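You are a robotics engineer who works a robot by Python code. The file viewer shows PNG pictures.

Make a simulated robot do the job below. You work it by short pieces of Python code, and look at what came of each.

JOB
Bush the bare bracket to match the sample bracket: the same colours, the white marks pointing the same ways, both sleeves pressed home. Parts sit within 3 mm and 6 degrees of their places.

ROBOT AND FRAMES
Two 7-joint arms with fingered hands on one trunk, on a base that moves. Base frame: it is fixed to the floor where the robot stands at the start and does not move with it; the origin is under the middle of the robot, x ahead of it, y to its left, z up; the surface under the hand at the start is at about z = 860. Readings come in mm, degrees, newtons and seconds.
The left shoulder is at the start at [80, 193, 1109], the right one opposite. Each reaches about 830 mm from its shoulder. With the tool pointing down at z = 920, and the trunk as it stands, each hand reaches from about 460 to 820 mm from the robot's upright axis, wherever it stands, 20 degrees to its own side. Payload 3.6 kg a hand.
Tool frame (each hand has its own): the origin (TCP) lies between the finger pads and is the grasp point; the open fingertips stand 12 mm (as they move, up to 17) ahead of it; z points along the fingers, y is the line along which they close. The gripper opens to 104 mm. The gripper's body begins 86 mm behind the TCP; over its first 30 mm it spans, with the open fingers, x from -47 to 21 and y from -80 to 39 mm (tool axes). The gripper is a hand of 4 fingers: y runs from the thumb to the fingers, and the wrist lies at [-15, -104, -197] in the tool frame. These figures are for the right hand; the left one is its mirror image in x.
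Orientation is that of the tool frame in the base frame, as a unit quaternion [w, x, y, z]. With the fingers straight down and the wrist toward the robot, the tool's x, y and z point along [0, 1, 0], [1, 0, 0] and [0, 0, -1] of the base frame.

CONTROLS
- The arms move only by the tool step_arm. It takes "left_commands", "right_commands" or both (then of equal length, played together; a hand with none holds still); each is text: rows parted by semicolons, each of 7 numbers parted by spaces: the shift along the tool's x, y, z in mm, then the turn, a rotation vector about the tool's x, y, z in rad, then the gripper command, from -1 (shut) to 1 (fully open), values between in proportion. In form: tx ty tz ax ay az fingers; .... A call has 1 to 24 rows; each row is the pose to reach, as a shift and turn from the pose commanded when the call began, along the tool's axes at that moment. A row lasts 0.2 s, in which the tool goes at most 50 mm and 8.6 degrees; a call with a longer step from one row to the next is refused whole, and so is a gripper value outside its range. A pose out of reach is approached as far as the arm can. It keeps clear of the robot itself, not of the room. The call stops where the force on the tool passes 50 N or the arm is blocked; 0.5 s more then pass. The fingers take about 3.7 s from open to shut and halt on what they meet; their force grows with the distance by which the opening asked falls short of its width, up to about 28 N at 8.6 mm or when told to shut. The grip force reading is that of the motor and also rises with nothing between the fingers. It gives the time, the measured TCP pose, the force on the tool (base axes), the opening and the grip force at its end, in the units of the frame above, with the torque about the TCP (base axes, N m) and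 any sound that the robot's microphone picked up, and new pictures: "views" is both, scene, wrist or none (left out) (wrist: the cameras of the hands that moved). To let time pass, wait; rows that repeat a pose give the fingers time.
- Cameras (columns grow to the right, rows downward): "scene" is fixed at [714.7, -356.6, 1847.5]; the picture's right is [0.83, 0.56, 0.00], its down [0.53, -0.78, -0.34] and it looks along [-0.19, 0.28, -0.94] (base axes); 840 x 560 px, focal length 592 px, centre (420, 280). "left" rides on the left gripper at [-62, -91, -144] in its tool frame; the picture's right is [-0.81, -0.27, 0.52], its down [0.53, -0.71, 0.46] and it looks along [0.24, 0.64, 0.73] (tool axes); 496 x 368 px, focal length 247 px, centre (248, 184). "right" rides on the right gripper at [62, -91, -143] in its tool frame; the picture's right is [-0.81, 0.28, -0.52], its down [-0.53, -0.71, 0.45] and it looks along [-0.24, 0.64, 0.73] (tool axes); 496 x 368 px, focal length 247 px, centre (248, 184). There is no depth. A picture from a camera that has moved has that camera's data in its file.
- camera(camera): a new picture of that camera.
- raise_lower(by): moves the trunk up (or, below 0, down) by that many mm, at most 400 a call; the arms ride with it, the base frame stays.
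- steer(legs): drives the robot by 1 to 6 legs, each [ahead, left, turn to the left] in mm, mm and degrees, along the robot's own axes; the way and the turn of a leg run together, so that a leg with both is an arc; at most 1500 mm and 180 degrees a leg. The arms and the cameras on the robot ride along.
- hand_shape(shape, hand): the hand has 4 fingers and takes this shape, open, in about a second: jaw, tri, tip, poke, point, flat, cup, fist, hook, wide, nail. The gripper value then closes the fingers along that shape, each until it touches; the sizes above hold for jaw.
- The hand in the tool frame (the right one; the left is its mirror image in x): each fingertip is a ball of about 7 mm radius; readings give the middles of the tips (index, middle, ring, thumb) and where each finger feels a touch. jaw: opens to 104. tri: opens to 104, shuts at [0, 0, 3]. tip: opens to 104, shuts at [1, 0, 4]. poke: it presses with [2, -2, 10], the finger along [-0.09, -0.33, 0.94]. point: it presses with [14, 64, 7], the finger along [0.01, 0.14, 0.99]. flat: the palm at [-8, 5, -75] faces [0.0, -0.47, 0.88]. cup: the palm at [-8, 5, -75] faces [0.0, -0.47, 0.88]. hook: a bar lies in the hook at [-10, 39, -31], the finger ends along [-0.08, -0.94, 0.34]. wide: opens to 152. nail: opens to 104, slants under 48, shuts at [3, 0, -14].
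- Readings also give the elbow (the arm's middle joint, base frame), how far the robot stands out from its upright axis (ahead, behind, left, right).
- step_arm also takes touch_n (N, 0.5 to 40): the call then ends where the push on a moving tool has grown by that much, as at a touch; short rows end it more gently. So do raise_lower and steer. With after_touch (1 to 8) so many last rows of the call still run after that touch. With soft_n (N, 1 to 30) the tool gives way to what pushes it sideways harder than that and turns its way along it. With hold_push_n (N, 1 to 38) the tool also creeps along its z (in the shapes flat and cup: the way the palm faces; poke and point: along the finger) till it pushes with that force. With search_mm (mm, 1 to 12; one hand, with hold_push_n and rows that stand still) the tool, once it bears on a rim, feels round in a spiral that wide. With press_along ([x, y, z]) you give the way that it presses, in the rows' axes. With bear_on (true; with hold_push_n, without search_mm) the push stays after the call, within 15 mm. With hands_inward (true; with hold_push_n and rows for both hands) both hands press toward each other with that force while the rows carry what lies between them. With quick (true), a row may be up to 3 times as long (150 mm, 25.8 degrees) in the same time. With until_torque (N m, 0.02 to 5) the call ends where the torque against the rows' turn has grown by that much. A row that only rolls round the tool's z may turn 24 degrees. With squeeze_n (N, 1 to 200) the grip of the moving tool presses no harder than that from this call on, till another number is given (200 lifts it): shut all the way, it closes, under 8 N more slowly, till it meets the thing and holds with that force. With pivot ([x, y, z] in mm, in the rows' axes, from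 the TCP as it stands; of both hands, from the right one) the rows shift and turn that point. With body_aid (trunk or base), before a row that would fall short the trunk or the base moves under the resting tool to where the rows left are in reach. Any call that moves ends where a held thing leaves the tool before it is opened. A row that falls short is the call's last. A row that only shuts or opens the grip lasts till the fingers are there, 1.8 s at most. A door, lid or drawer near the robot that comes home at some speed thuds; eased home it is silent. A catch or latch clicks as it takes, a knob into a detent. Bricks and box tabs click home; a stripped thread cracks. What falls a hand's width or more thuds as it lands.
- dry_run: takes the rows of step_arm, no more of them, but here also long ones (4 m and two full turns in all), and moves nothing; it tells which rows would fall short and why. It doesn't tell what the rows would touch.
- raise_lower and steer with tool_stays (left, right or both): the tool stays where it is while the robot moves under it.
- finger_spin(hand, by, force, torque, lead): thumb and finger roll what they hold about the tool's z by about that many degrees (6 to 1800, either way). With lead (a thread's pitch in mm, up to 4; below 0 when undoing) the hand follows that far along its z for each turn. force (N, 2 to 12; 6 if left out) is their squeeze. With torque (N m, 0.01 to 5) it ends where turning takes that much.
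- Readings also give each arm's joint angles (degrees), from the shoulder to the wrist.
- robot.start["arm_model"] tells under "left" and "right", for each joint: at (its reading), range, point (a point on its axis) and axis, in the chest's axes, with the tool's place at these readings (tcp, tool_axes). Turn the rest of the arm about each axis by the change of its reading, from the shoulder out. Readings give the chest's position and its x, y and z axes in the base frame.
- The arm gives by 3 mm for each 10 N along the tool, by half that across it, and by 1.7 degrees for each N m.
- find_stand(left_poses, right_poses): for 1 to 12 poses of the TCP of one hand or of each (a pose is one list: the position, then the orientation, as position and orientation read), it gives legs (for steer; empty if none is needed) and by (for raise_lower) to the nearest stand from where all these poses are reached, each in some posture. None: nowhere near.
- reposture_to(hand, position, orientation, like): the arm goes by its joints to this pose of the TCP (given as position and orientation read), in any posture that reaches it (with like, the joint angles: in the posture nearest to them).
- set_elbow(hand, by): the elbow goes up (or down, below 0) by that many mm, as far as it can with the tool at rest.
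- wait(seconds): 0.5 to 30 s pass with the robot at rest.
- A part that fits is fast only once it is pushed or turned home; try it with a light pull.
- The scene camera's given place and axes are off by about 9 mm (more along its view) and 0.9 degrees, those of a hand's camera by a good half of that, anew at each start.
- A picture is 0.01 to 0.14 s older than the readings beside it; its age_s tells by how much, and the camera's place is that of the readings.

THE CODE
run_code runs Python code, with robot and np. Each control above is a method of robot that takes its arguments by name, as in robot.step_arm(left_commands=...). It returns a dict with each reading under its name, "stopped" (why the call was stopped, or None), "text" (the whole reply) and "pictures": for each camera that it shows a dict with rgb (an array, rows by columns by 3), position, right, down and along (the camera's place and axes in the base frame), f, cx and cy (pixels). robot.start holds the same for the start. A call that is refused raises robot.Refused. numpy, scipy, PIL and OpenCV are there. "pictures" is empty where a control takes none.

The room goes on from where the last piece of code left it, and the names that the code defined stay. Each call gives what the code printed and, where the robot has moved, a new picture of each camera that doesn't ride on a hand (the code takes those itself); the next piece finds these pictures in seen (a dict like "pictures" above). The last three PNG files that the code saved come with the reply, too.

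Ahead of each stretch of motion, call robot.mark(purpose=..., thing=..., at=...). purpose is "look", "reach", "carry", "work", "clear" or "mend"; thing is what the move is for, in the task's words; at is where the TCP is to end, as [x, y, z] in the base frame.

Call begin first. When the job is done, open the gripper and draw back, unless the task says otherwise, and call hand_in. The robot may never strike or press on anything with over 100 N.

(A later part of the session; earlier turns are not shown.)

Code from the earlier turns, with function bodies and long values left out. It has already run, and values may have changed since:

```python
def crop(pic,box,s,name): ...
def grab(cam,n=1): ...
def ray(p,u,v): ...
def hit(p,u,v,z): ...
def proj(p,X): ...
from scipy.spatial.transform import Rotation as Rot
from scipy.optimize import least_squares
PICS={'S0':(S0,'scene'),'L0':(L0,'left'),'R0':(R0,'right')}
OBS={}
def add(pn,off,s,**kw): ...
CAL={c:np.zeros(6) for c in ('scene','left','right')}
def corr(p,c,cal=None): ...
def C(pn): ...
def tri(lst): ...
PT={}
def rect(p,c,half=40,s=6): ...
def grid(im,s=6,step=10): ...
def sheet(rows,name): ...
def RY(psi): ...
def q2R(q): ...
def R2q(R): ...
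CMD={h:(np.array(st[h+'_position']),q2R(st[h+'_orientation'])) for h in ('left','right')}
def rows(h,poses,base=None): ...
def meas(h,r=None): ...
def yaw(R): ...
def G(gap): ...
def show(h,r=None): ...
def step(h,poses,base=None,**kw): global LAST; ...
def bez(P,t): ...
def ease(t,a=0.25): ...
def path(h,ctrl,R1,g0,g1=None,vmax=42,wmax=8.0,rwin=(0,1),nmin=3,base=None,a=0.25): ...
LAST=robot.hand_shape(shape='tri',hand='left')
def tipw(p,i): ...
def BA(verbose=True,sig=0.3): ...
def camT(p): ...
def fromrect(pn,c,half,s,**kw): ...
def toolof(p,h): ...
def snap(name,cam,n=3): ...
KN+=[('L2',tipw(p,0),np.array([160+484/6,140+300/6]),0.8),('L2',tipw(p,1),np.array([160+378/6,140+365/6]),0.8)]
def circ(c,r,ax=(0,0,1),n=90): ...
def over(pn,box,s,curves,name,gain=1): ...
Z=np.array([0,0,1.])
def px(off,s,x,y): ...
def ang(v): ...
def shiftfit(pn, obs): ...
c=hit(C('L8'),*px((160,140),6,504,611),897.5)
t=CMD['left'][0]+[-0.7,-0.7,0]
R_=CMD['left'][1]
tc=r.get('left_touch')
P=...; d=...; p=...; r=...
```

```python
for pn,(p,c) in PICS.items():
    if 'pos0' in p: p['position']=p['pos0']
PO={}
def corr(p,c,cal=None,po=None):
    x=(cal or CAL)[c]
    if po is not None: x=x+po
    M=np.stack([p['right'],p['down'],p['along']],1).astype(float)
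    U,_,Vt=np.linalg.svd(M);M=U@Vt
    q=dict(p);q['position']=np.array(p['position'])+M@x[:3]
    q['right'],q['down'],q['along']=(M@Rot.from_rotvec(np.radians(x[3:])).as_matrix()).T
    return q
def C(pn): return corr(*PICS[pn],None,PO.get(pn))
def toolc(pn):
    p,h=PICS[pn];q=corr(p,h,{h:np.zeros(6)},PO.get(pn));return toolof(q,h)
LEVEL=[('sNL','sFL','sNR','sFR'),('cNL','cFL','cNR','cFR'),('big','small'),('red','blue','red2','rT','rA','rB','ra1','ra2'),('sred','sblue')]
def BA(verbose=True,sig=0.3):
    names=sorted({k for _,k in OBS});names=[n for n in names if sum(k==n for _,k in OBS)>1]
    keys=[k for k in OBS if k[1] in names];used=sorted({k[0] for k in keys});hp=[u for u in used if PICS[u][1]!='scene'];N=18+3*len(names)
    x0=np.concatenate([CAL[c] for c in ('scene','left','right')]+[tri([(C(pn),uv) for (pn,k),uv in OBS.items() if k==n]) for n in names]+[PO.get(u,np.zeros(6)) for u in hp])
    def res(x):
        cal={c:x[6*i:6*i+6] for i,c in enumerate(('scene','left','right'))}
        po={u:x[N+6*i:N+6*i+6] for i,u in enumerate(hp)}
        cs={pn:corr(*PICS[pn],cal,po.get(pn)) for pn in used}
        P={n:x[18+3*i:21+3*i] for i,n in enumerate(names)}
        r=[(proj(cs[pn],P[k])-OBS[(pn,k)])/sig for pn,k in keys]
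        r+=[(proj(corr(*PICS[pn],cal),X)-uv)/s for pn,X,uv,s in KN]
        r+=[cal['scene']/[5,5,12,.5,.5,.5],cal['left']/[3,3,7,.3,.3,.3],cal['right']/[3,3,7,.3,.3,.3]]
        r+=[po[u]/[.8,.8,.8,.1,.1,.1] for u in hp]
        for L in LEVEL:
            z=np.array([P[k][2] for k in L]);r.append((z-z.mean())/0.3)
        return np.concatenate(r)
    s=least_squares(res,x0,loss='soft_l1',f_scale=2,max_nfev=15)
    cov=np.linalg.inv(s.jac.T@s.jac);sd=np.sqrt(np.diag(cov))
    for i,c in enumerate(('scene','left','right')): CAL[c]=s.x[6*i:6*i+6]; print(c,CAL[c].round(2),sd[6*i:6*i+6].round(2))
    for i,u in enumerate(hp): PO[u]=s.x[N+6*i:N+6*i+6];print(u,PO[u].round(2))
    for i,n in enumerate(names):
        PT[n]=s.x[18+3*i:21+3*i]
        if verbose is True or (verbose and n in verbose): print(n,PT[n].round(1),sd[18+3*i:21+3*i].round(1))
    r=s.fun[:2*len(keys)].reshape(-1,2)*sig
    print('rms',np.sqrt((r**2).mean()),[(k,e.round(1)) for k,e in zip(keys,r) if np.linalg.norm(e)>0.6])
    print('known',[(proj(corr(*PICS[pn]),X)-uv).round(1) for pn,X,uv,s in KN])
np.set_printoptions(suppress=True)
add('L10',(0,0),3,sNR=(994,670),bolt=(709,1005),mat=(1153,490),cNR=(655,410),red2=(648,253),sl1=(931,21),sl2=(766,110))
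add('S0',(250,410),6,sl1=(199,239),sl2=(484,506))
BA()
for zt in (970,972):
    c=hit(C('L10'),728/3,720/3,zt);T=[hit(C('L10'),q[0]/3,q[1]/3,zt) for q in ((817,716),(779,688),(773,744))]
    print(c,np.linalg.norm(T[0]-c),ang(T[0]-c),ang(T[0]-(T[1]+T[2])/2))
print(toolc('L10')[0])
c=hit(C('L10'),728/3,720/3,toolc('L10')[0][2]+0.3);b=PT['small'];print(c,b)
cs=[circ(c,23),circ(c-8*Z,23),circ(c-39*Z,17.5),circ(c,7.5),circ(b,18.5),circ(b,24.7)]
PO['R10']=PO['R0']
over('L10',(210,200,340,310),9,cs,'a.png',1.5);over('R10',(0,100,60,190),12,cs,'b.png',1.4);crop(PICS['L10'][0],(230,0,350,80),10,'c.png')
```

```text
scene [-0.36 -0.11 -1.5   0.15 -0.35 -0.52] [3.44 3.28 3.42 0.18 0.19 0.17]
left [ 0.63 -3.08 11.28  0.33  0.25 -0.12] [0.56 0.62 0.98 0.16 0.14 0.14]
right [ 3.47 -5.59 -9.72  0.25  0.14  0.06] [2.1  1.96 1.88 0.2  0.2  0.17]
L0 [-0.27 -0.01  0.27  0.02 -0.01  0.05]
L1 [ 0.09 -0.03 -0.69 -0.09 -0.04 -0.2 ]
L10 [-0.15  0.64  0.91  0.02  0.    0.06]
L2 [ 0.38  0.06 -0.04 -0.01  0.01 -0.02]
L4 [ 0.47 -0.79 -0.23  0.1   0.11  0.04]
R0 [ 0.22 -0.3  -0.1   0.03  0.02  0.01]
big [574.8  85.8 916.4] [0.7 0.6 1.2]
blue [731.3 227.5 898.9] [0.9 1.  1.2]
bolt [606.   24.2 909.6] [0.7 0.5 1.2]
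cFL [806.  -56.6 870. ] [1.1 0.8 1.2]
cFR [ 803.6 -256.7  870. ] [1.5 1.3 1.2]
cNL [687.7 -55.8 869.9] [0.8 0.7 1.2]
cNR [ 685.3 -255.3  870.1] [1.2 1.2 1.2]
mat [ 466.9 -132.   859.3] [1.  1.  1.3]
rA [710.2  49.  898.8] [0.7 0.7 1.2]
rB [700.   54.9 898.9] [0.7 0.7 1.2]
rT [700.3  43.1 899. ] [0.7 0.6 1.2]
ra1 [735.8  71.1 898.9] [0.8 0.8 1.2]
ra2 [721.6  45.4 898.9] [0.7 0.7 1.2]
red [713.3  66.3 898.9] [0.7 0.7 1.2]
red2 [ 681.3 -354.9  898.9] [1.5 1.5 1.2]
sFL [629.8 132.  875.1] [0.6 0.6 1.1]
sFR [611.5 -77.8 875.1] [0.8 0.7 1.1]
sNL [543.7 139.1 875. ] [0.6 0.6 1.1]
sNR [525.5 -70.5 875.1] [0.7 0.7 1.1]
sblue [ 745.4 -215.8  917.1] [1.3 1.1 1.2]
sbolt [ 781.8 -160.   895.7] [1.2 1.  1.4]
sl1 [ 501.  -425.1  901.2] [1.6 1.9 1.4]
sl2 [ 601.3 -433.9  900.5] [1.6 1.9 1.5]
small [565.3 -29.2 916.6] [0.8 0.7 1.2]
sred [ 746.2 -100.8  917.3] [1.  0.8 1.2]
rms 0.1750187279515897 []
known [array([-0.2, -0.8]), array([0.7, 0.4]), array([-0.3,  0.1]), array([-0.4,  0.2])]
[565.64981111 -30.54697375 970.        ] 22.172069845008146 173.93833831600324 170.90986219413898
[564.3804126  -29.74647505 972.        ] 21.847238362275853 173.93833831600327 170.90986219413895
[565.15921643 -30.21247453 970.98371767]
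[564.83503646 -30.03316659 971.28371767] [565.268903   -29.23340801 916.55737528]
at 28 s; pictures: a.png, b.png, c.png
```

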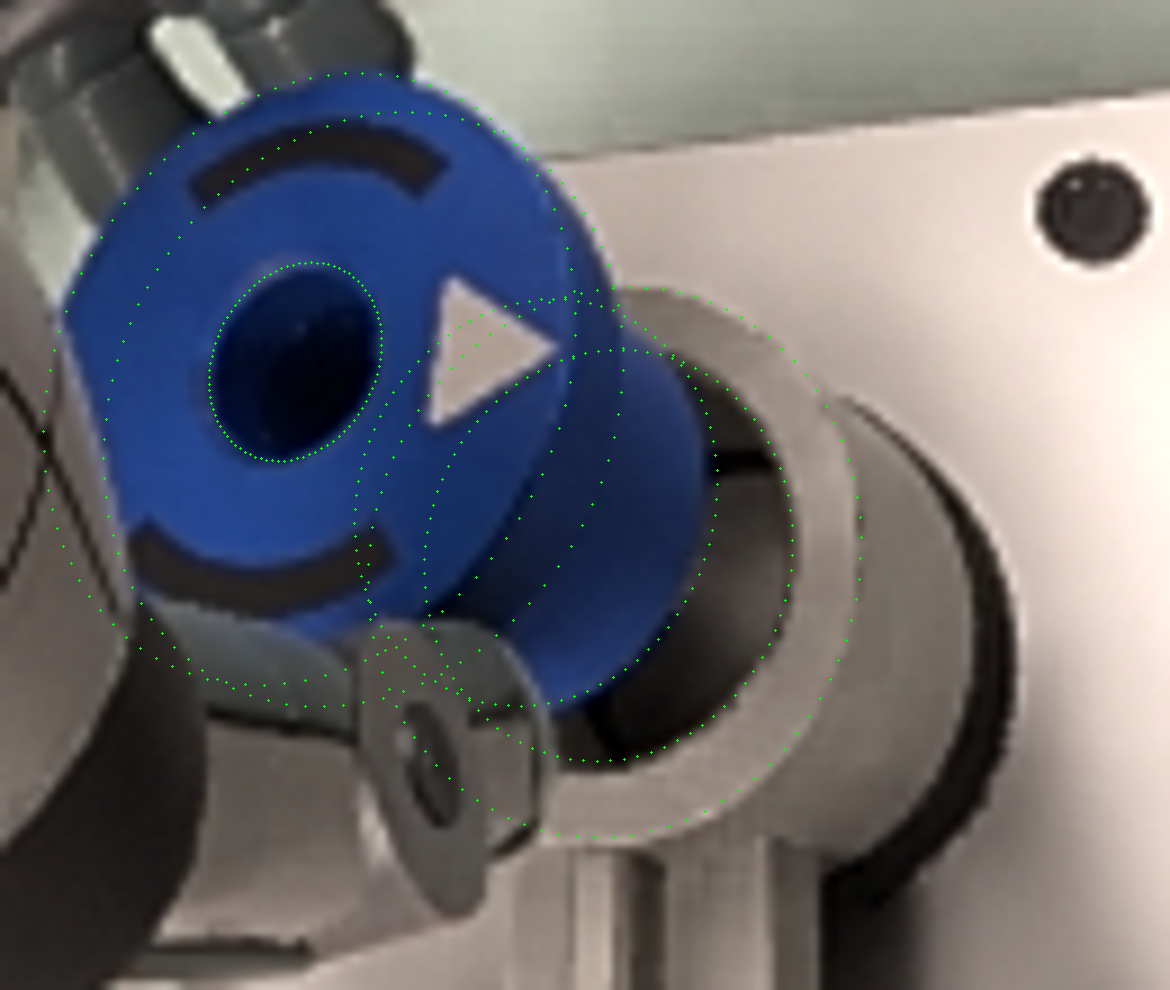

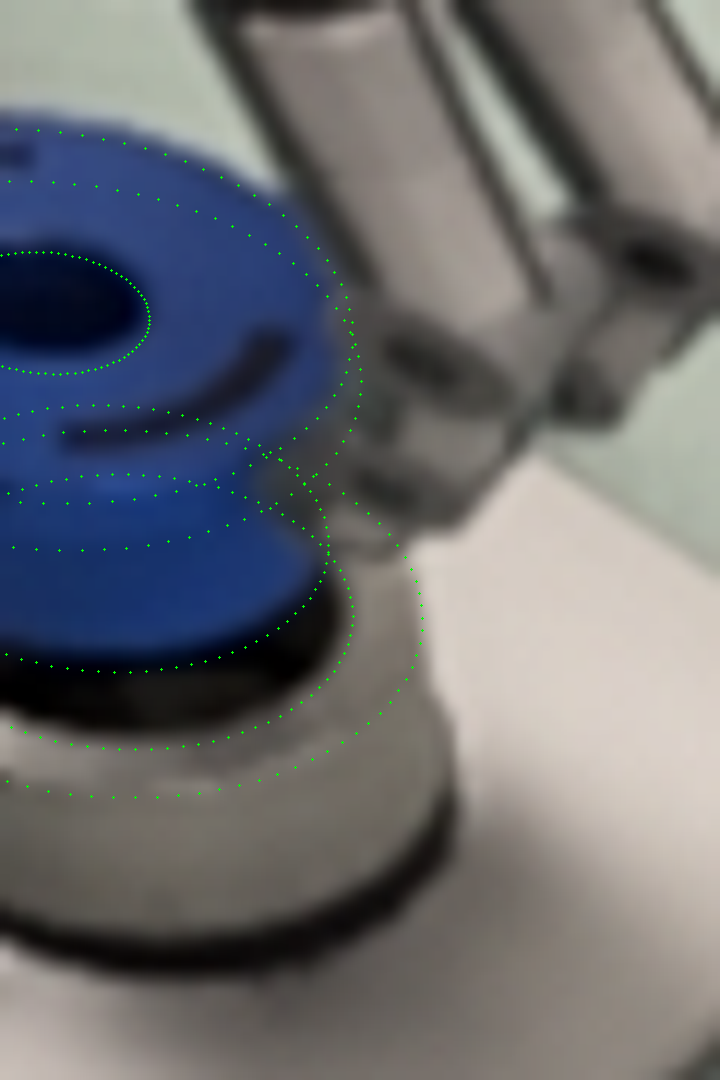

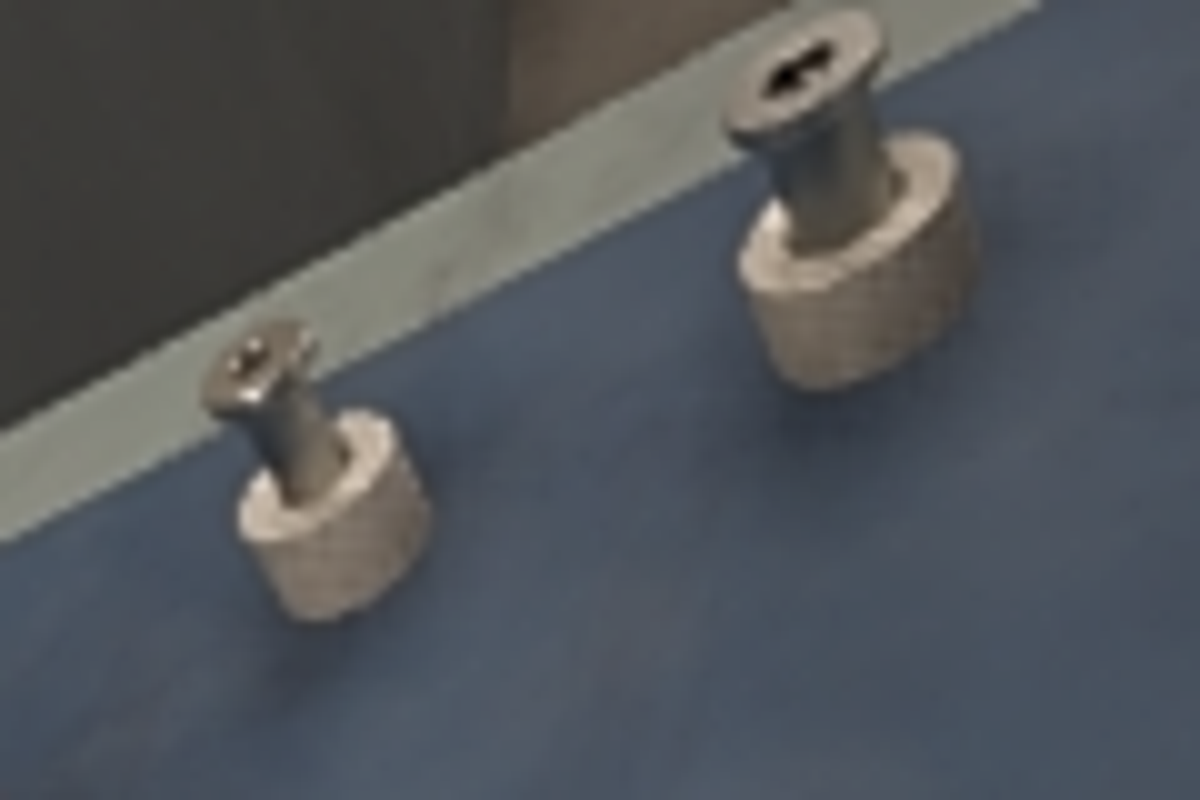

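```python
H=lambda q:hit(C('L10'),*px((210,200),9,*q),971)
a=[ang(H(b_)-H(a_))%360 for a_,b_ in (((186,186),(452,163)),((126,542),(396,560)),((203,213),(425,197)),((147,518),(377,520)),((295,363),(562,347)))]
ax=ang(PT['big']-PT['small']);dy=ax+90-np.mean(a);print(a,ax,dy)
t=CMD['left'][0]+[0,0.5,0];R_=RY(yaw(CMD['left'][1])+float(np.clip(dy,-3,3)))
robot.mark(purpose='carry',thing='small blue bush',at=[float(t[0]),float(t[1]),928])
P=[(np.array([t[0],t[1],z]),R_,-1) for z in (965,960,955,950,945,940,935,931,928,926)]
r=step('left',P,touch_n=4)
p=snap('L11','left');crop(p,(180,190,380,340),6,'a.png')
p=snap('R11','right');crop(p,(0,100,90,220),7,'b.png')
```

```text
[np.float64(173.5513125292584), np.float64(171.13031746468752), np.float64(173.2235720159666), np.float64(173.41142109975647), np.float64(174.72179764421566)] 85.27091003007493 2.0632258792980167
left t 29.7 stop stopped in row 6 (left hand): the force on the tool changed by as much as was asked; the commanded pose now lies on the row's line, as far along as the tool got p [566.2 -29.3 952.4] yaw -67.3 z [-0.0004  0.002  -1.    ] F [-0.1, -1.0, 0.2] T [0.01, 0.0, -0.02] gap 36.4 ff 16.5
  tips [[-9.3, 24.8, 4.2], [9.2, 25.3, 4.2], [25.5, -5.8, -65.0], [0.2, -28.2, 3.0]] q [109.5, 23.5, -65.5, 86.6, 82.6, -72.0, -8.7]
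   {'left_touch': [[-8.5, 20.9, 4.3], [7.5, 21.6, 4.0], None, [0.0, -23.7, 3.9]], "left joints allow a turn about the tool's z of": [70.0, -160.0], 'stopped in row 6 (left hand)': "the force on the tool changed by as much as was asked; the commanded pose now lies on the row's line, as far along as the tool got"}
L11 tool [565.4 -28.  952.3] yaw -67.31 [-0.0009  0.0016 -1.    ]
R11 tool [ 495.6 -296.  1150. ] yaw -0.01 [ 0.0015  0.0014 -1.    ]
at 30 s; pictures: scene, a.png, b.png
```

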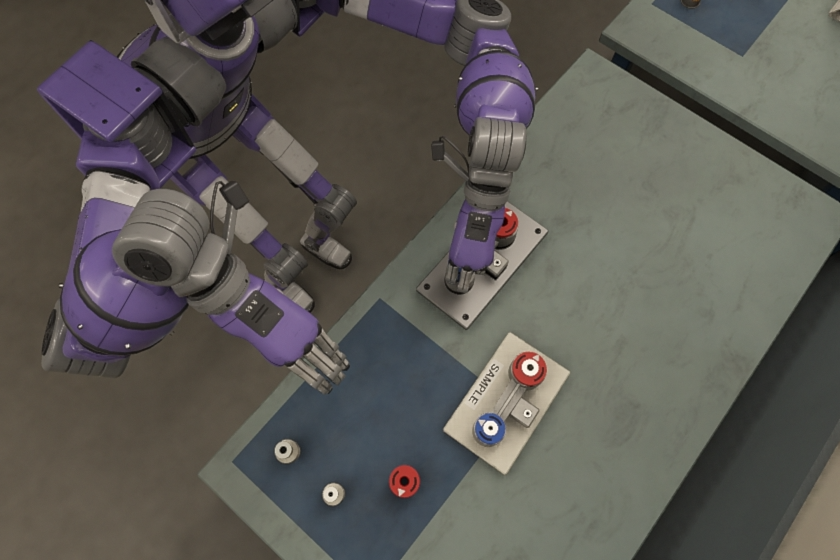

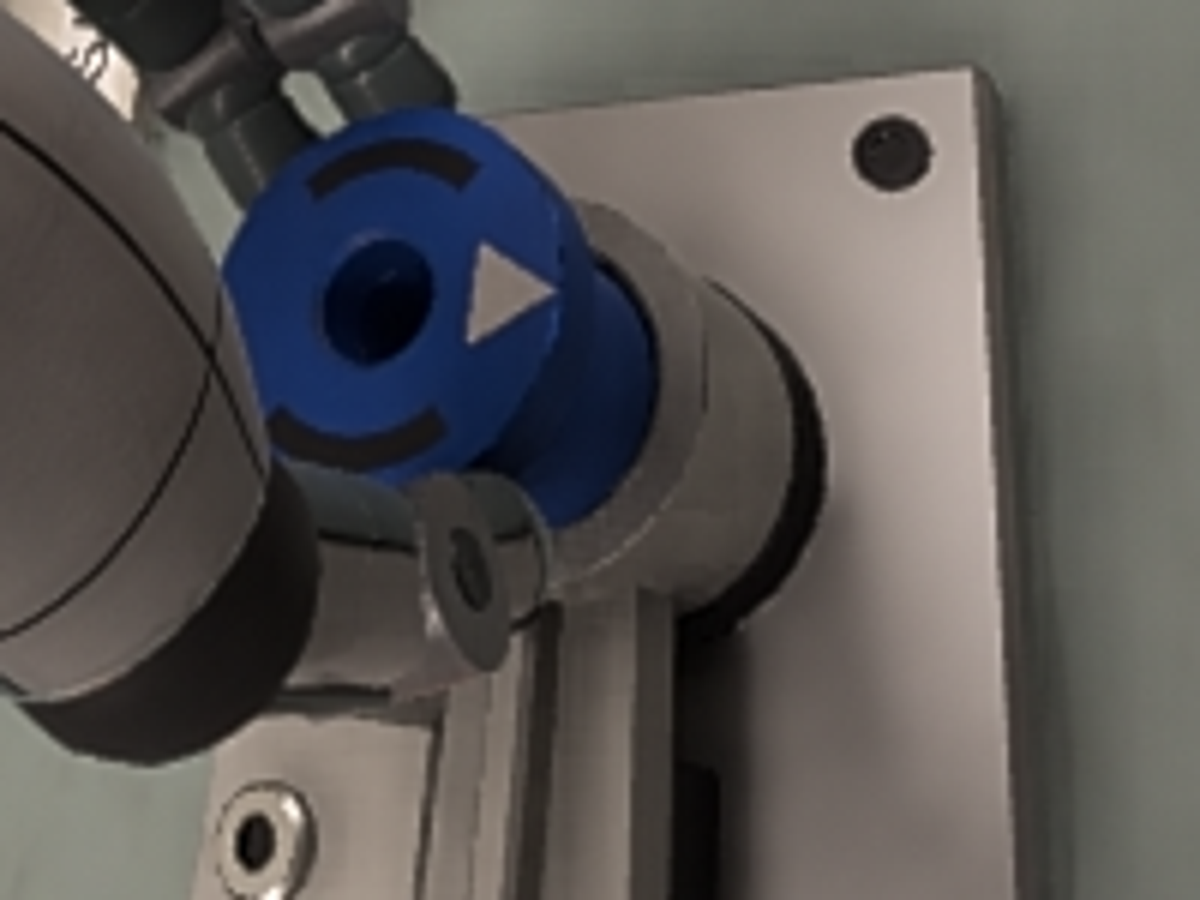

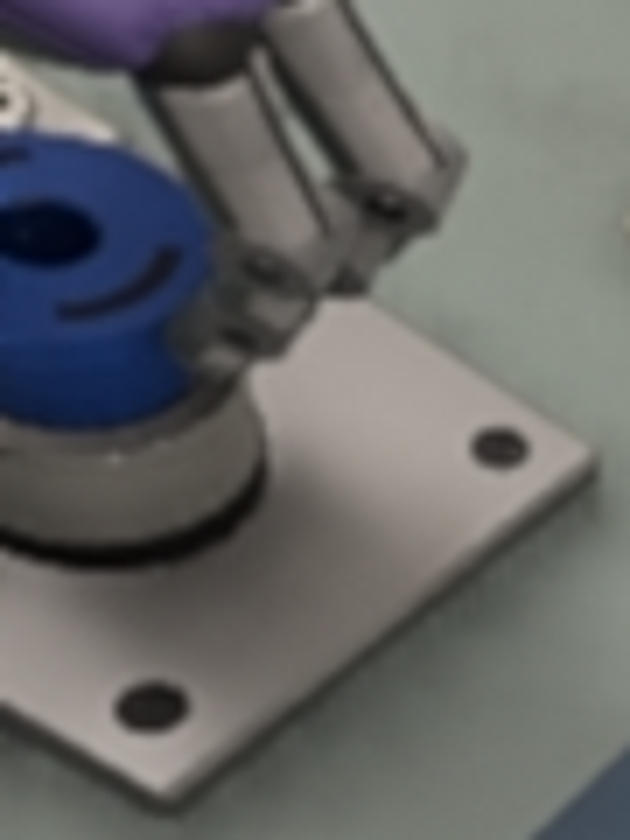

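```python
CMD['left']=(np.array([t[0],t[1],952.3]),R_)
t=t+[-0.5,-0.7,0]
P=[(np.array([t[0],t[1],z]),R_,-1) for z in (949,944,939,935,931,928,926.5)]
r=step('left',P,touch_n=7)
p=snap('L12','left');crop(p,(180,190,380,340),6,'a.png')
p=snap('R12','right');crop(p,(0,100,90,220),7,'b.png')
```

```text
left t 31.5 stop None p [565.8 -29.8 928.4] yaw -67.3 z [ 0.0004 -0.002  -1.    ] F [0.4, -0.5, 3.6] T [-0.04, -0.08, -0.01] gap 36.0 ff 15.9
  tips [[-9.2, 24.2, 4.5], [7.7, 24.7, 3.7], [24.5, -3.9, -65.3], [0.4, -28.7, 2.5]] q [106.8, 23.8, -66.2, 87.0, 80.7, -69.7, -9.3]
   {'left_touch': [[-8.0, 20.0, 3.6], [7.4, 21.2, 6.0], None, [1.2, -24.0, 2.4]], "left joints allow a turn about the tool's z of": [70.0, -170.0]}
L12 tool [566.  -29.6 927.4] yaw -67.47 [ 0.0024 -0.0027 -1.    ]
R12 tool [ 495.6 -295.9 1150.1] yaw 0.01 [ 0.0018  0.0013 -1.    ]
at 31 s; pictures: scene, a.png, b.png
```

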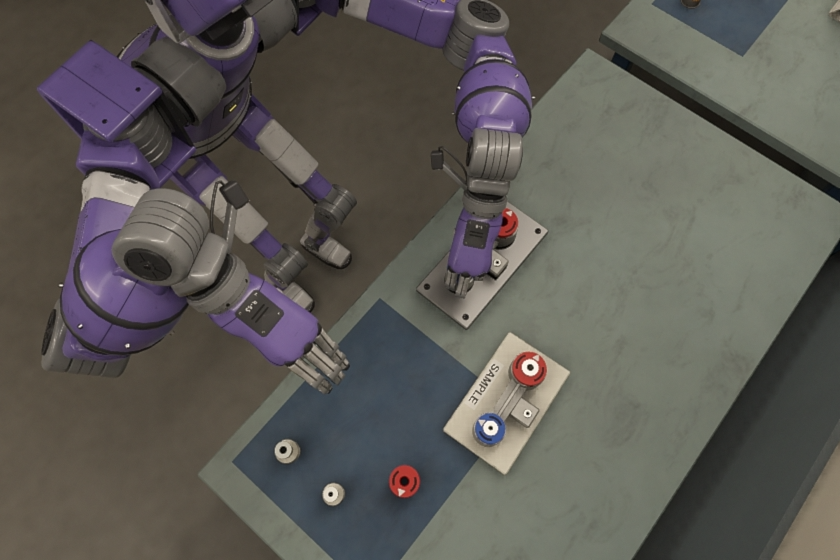

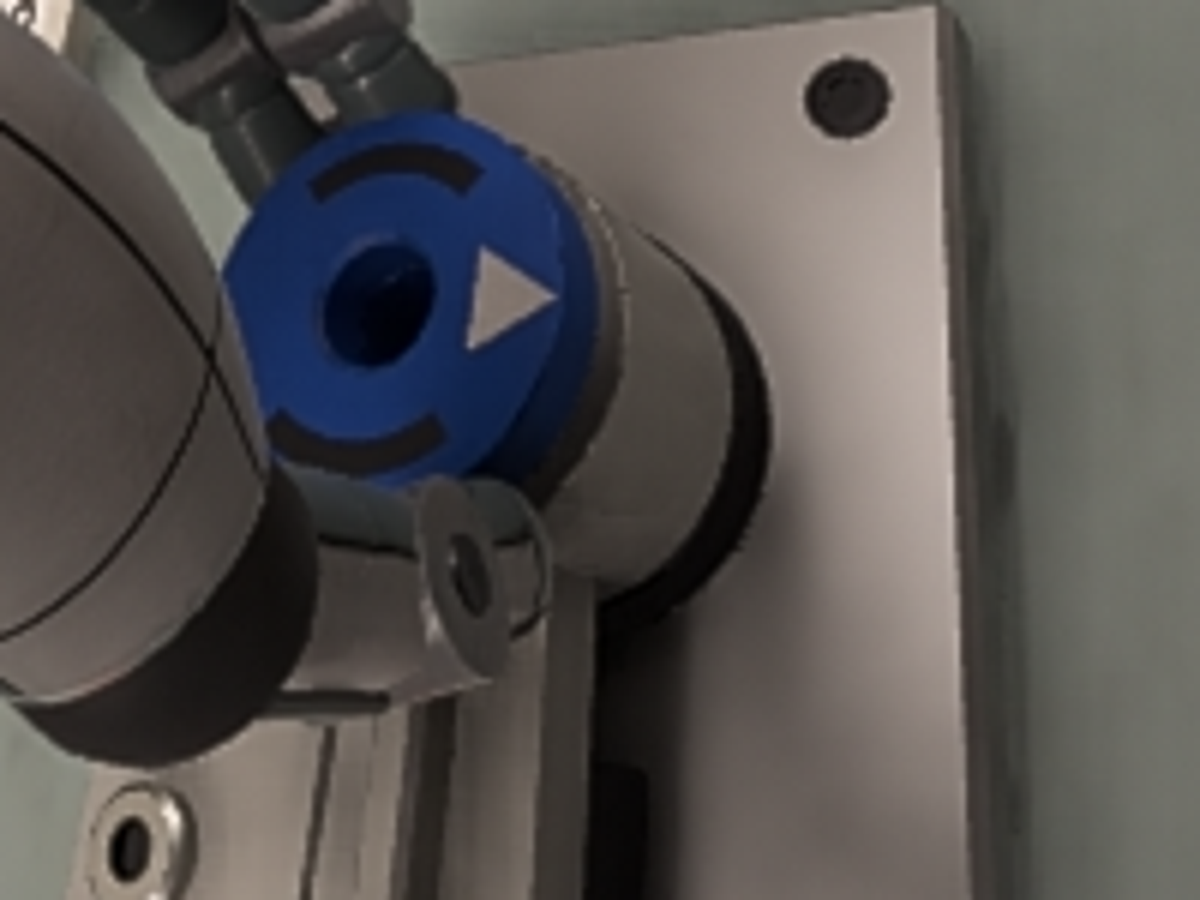

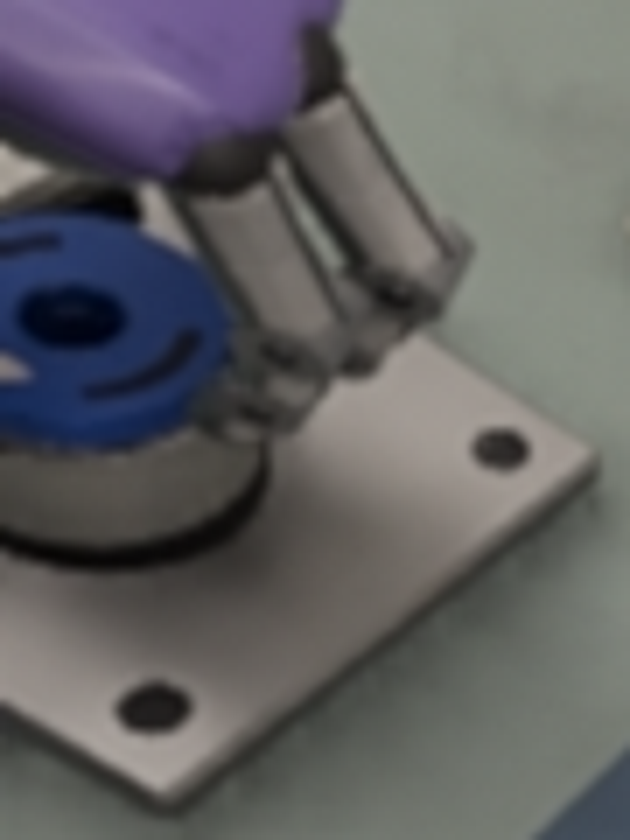

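```python
robot.mark(purpose='clear',thing='small blue bush',at=[570,260,1025])
t=CMD['left'][0]
r=step('left',[(t+[0,0,.7],R_,G(48)),(t+[0,0,1.2],R_,G(56)),(t+[0,0,1.5],R_,G(64))])
p=snap('L13','left');crop(p,(180,190,380,340),6,'c.png')
def step2(PL,PR,**kw):
    global LAST
    r=robot.step_arm(left_commands=rows('left',PL),right_commands=rows('right',PR),**kw);LAST=r
    for h,P in (('left',PL),('right',PR)):
        CMD[h]=(np.array(P[-1][0],float),P[-1][1]) if not r['stopped'] else meas(h,r);show(h,r)
    return r
if r['left_finger_gap']>57:
    robot.mark(purpose='reach',thing='big sleeve',at=[501,-425,896])
    LAST=robot.hand_shape(shape='tri',hand='right')
    PL=path('left',[[t[0],t[1],1000],[t[0],t[1]+10,1030],[570,260,1025]],RY(-60),G(64),nmin=14)
    PR=path('right',[[501,-425,1040],[501,-425,935]],RY(0),1,G(50),nmin=len(PL));print(len(PL),len(PR))
    d=robot.dry_run(left_commands=rows('left',PL),right_commands=rows('right',PR));print(d['text'])
    if 'every row' in d['text']:
        r=step2(PL,PR)
        p=snap('R14','right');crop(p,(0,0,496,368),3,'a.png')
        p=snap('L14','left');crop(p,(0,0,496,368),3,'b.png')
        p=snap('S14','scene',6)
```

```text
left t 33.9 stop None p [565.3 -29.4 928. ] yaw -67.3 z [ 0.0004 -0.002  -1.    ] F [0.0, 0.2, -0.6] T [-0.02, 0.01, 0.01] gap 64.2 ff 0.0
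  tips [[-9.3, 39.1, 2.9], [8.9, 39.3, 3.9], [24.5, -6.9, -54.9], [-0.8, -40.4, 3.8]] q [106.7, 23.9, -66.1, 87.3, 80.6, -69.7, -9.2]
   {"left joints allow a turn about the tool's z of": [70.0, -170.0]}
L13 tool [565.6 -29.2 927. ] yaw -67.47 [ 0.0026 -0.0027 -1.    ]
19 19
every row is in reach
left fingertips at the last pose, as now bent (base frame): [[582.0, 221.0, 1020.0], [597.0, 230.0, 1020.0], [589.0, 278.0, 1079.0], [550.0, 294.0, 1021.0]]
right fingertips at the last pose, as now bent (base frame): [[559.0, -417.0, 932.0], [560.0, -434.0, 931.0], [494.0, -450.0, 986.0], [442.0, -425.0, 933.0]]
left t 39.1 stop None p [ 570.   259.1 1023.2] yaw -60.0 z [ 0.0016 -0.0058 -1.    ] F [-0.3, -0.6, 0.1] T [0.02, 0.01, -0.03] gap 65.0 ff 0.1
  tips [[-9.3, 39.1, 2.9], [8.9, 39.3, 3.9], [24.5, -6.9, -54.9], [-0.8, -40.4, 3.8]] q [110.7, 54.2, -52.2, 82.1, 100.1, -86.3, -32.5]
   {"left joints allow a turn about the tool's z of": [50.0, -200.0], "right joints allow a turn about the tool's z of": [310.0, 0.0]}
right t 39.1 stop None p [ 500.8 -425.2  934.5] yaw -0.0 z [ 0.0014  0.0014 -1.    ] F [0.5, 0.4, 0.2] T [-0.03, -0.01, 0.02] gap 49.4 ff 0.0
  tips [[9.3, 32.1, 4.6], [-9.4, 32.0, 3.2], [-24.7, -7.7, -54.4], [-0.1, -33.3, 2.7]] q [87.4, 88.9, -51.9, 107.7, -102.5, 58.7, -158.1]
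   {"left joints allow a turn about the tool's z of": [50.0, -200.0], "right joints allow a turn about the tool's z of": [310.0, 0.0]}
R14 tool [ 501.9 -425.2  934.7] yaw 0.11 [ 0.0016  0.0018 -1.    ]
L14 tool [ 569.3  259.7 1024.2] yaw -60.18 [ 0.0017 -0.0047 -1.    ]
at 39 s; pictures: scene, c.png, a.png, b.png
```

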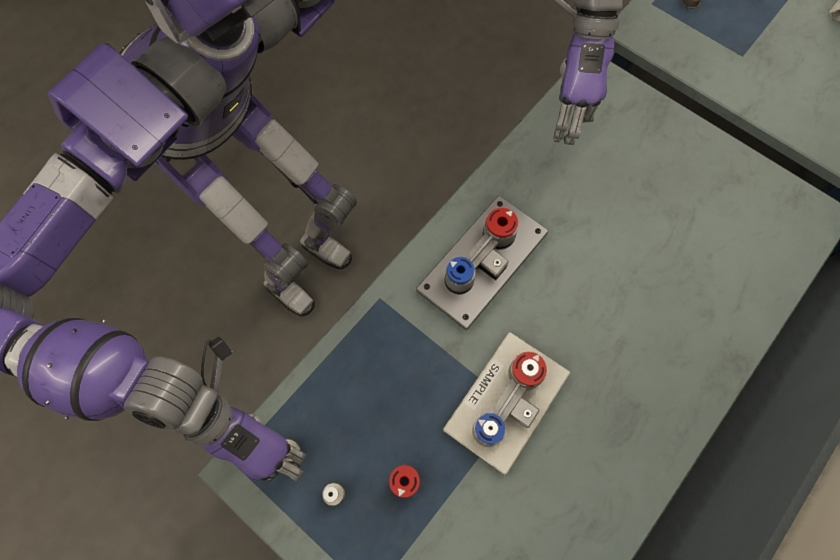

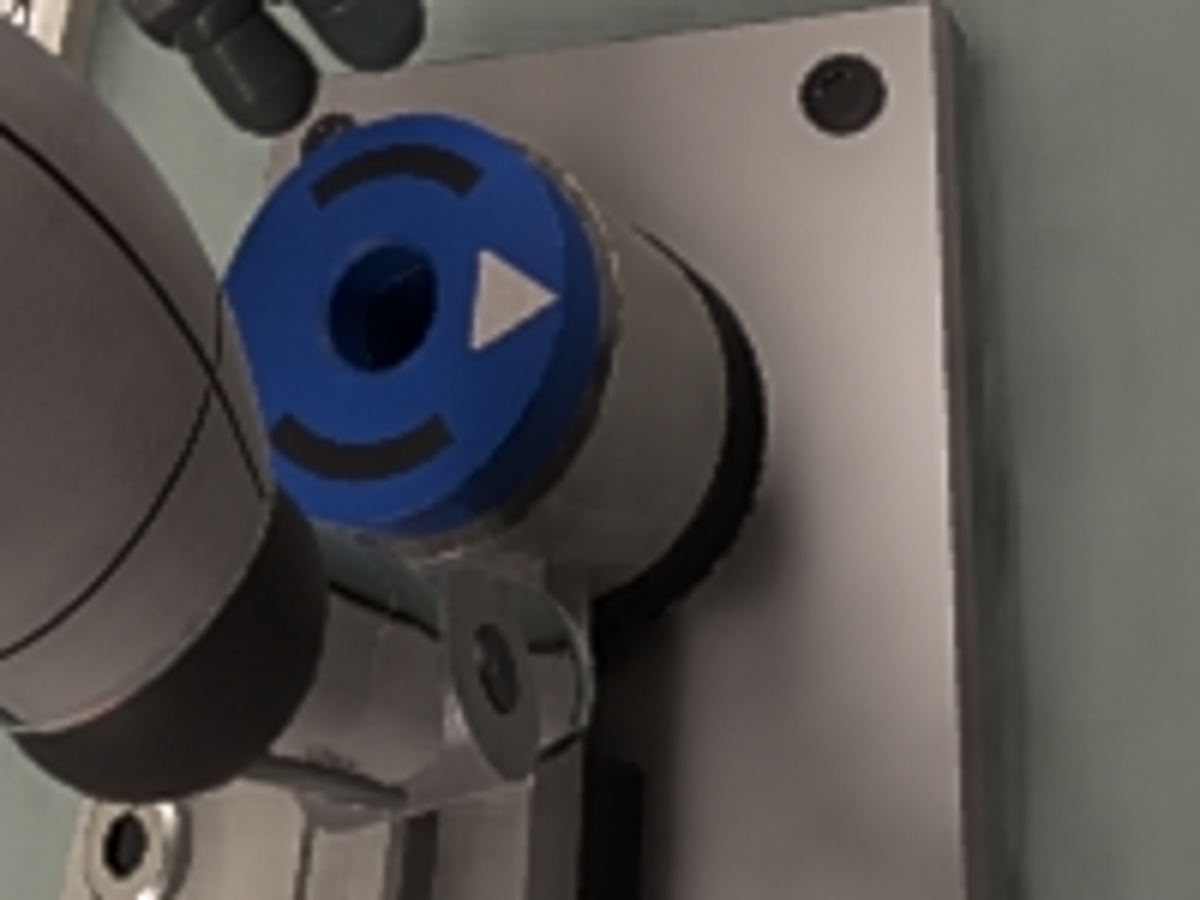

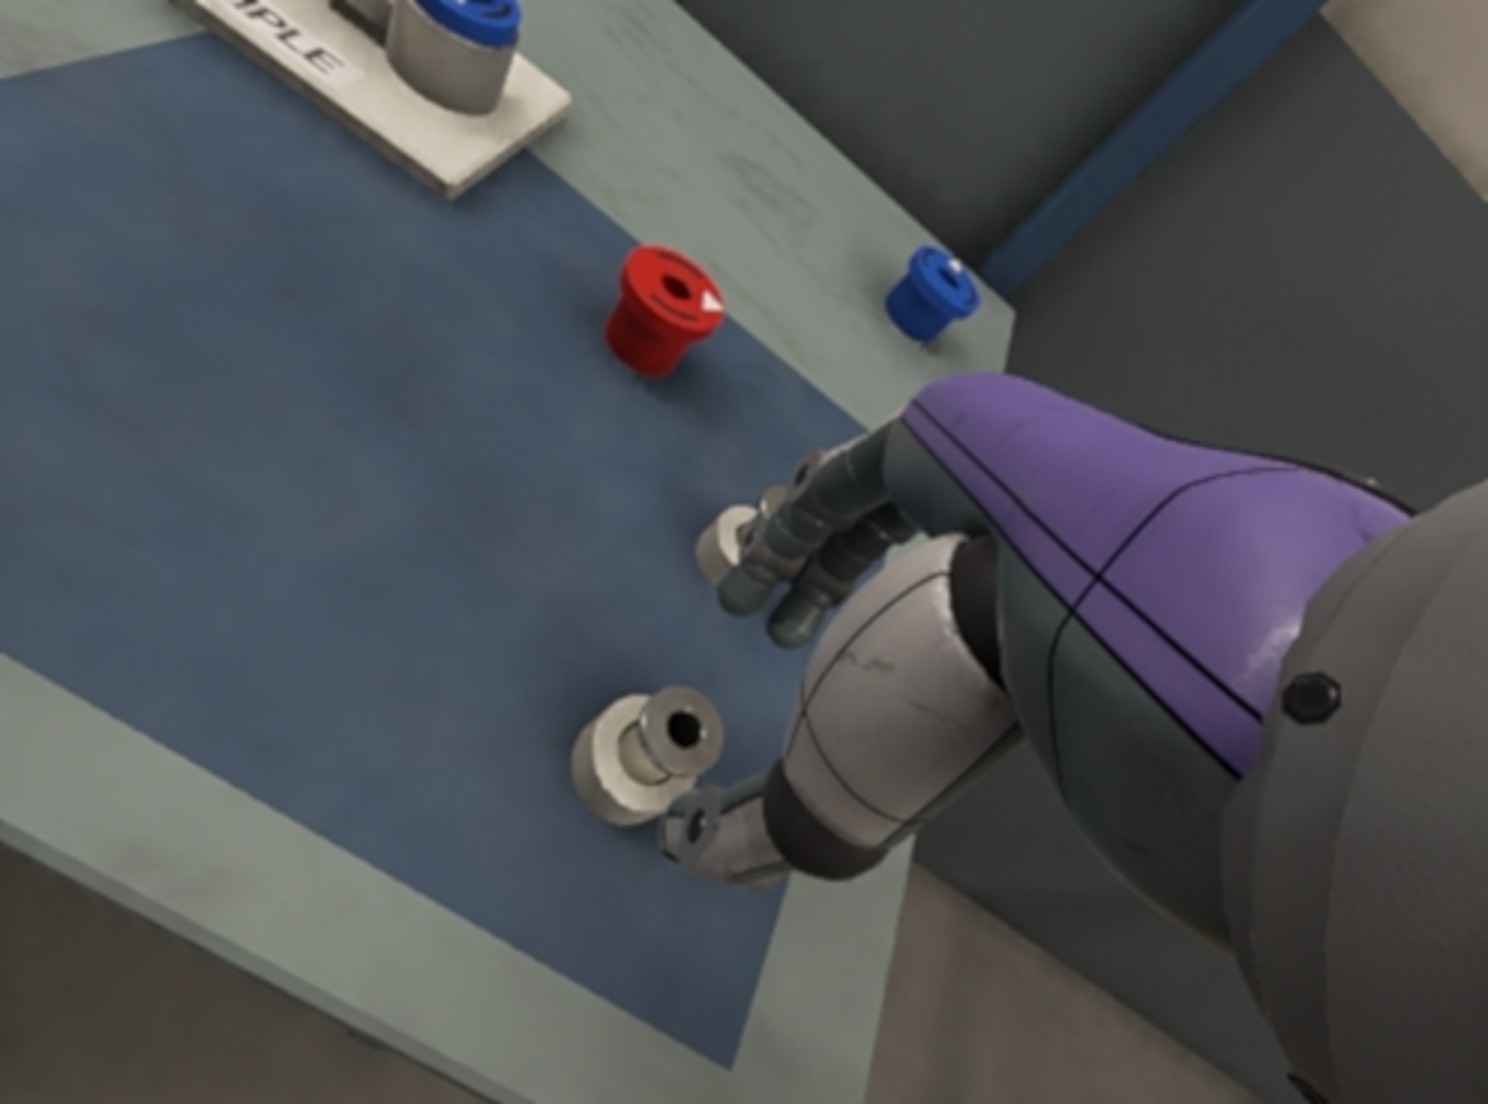

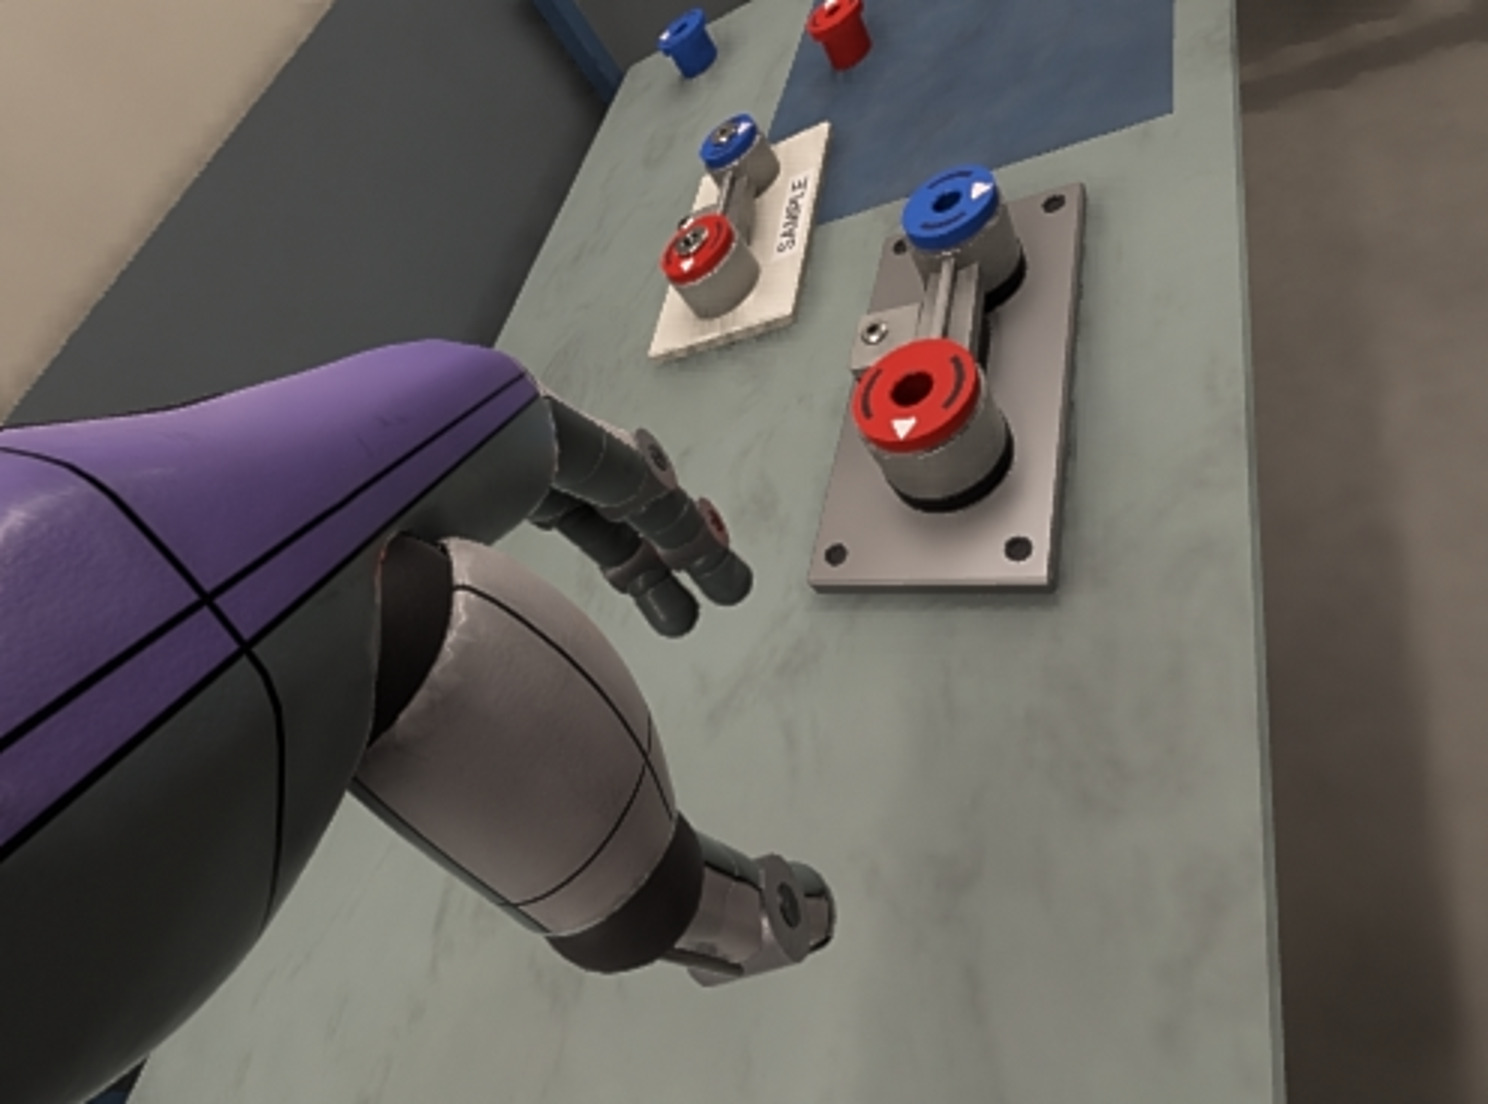

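```python
add('R14',(0,0),3,sl1=(684,728),red2=(676,288),cNR=(451,188),cFR=(571,97),mat2=(732,1070))
add('S0',(0,0),2,mat2=(464,922))
add('L14',(0,0),3,sNL=(1018,548),sFL=(836,554),sNR=(1053,204),bolt=(873,331),mat=(1173,112),cNR=(829,122),cFL=(649,354),cNL=(790,314),Rb=(913,387),Bb=(946,202))
def darkc(pn,u,v,rad,ch):
    a=PICS[pn][0]['rgbf'][...,ch]
    for _ in range(4):
        yy,xx=np.mgrid[:a.shape[0],:a.shape[1]];d=np.hypot(xx+.5-u,yy+.5-v);m=d<rad
        bg=np.median(a[(d>rad-1)&(d<rad+.7)]);w=np.clip(bg*.9-a,0,bg*.45)*m
        u,v=((xx+.5)*w).sum()/w.sum(),((yy+.5)*w).sum()/w.sum()
    return np.array([u,v])
OBS[('S14','Rb')]=darkc('S14',502.4,221.6,7,0);OBS[('S14','Bb')]=darkc('S14',461,269,6,2);print(OBS[('S14','Rb')],OBS[('S14','Bb')])
p=PICS['R14'][0]
KN+=[('R14',tipw(p,0),np.array([743,591])/3,0.8),('R14',tipw(p,1),np.array([792,622])/3,0.8)]
BA(('sl1','sl2','Rb','Bb','big','small','mat','mat2','sred','sblue','cNL'))
print(toolc('R14')[0])
c=PT['sl1']
cs=[circ(c,13),circ(c-3*Z,13),circ(c,5),circ(c-23*Z,8.5),circ(c-23*Z,17),circ(c-41*Z,17)]
over('R14',(175,175,285,295),9,cs+[tipw(p,0),tipw(p,1),tipw(p,3)],'a.png',1.3);over('L10',(290,0,340,45),18,cs,'b.png',1.3)
sheet([[grid(rect(C(pn),PT[k],32,8),8) for k in ('Rb','Bb')] for pn in ('S14','L14')],'c.png')
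```

```text
[502.51863063 221.5491235 ] [460.80112587 269.44789963]
scene [ 2.27 -0.01 -0.39  0.15 -0.5  -0.59] [3.25 3.1  1.96 0.17 0.18 0.13]
left [ 0.31 -2.99 11.6   0.32  0.31 -0.29] [0.53 0.53 0.88 0.13 0.12 0.11]
right [-0.18 -2.95 -9.8   0.43  0.41  0.24] [0.93 0.82 1.47 0.18 0.18 0.14]
L0 [-0.02  0.34  0.6  -0.01 -0.01  0.09]
L1 [ 0.14  0.3  -0.69 -0.11 -0.04 -0.15]
L10 [-0.28  0.82  0.79  0.02  0.02 -0.01]
L14 [-0.74 -0.07 -0.15 -0.01 -0.03 -0.02]
L2 [ 0.51  0.35 -0.1  -0.02  0.01 -0.02]
L4 [ 0.42 -1.05 -0.28  0.11  0.08  0.05]
R0 [ 0.6  -0.53 -0.03  0.11  0.03 -0.09]
R14 [-0.01  0.2  -0.01 -0.06  0.04  0.13]
Bb [565.3 -28.7 927.6] [0.7 0.7 1. ]
Rb [574.3  85.2 927.8] [0.6 0.6 1. ]
big [574.6  85.7 916. ] [0.7 0.6 1.1]
cNL [687.6 -55.7 869.8] [0.7 0.5 1. ]
mat [ 466.9 -132.1  859.8] [0.7 0.7 1.1]
mat2 [ 437.2 -488.   863.4] [1.3 1.4 1.9]
sblue [ 745.5 -215.3  917. ] [1.  0.7 1.1]
sl1 [ 502.4 -424.5  902.6] [1.2 1.  1.2]
sl2 [ 602.1 -433.4  900.8] [1.3 1.1 1.3]
small [565.3 -29.2 916.2] [0.7 0.6 1.1]
sred [ 746.1 -100.4  917.1] [0.9 0.6 1.1]
rms 0.21259532228637104 [(('L1', 'sFL'), array([0.2, 0.7])), (('R14', 'cNR'), array([ 0.2, -0.6])), (('R14', 'cFR'), array([0. , 0.7])), (('L14', 'cFL'), array([-0. ,  0.8]))]
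known [array([-0.1, -1. ]), array([0.8, 0.2]), array([-0.2, -0.1]), array([-0.4, -0. ]), array([-1.4, -0.1]), array([0.6, 0.2])]
[ 501.5671326 -425.3793909  934.5734989]
at 39 s; pictures: a.png, b.png, c.png
```

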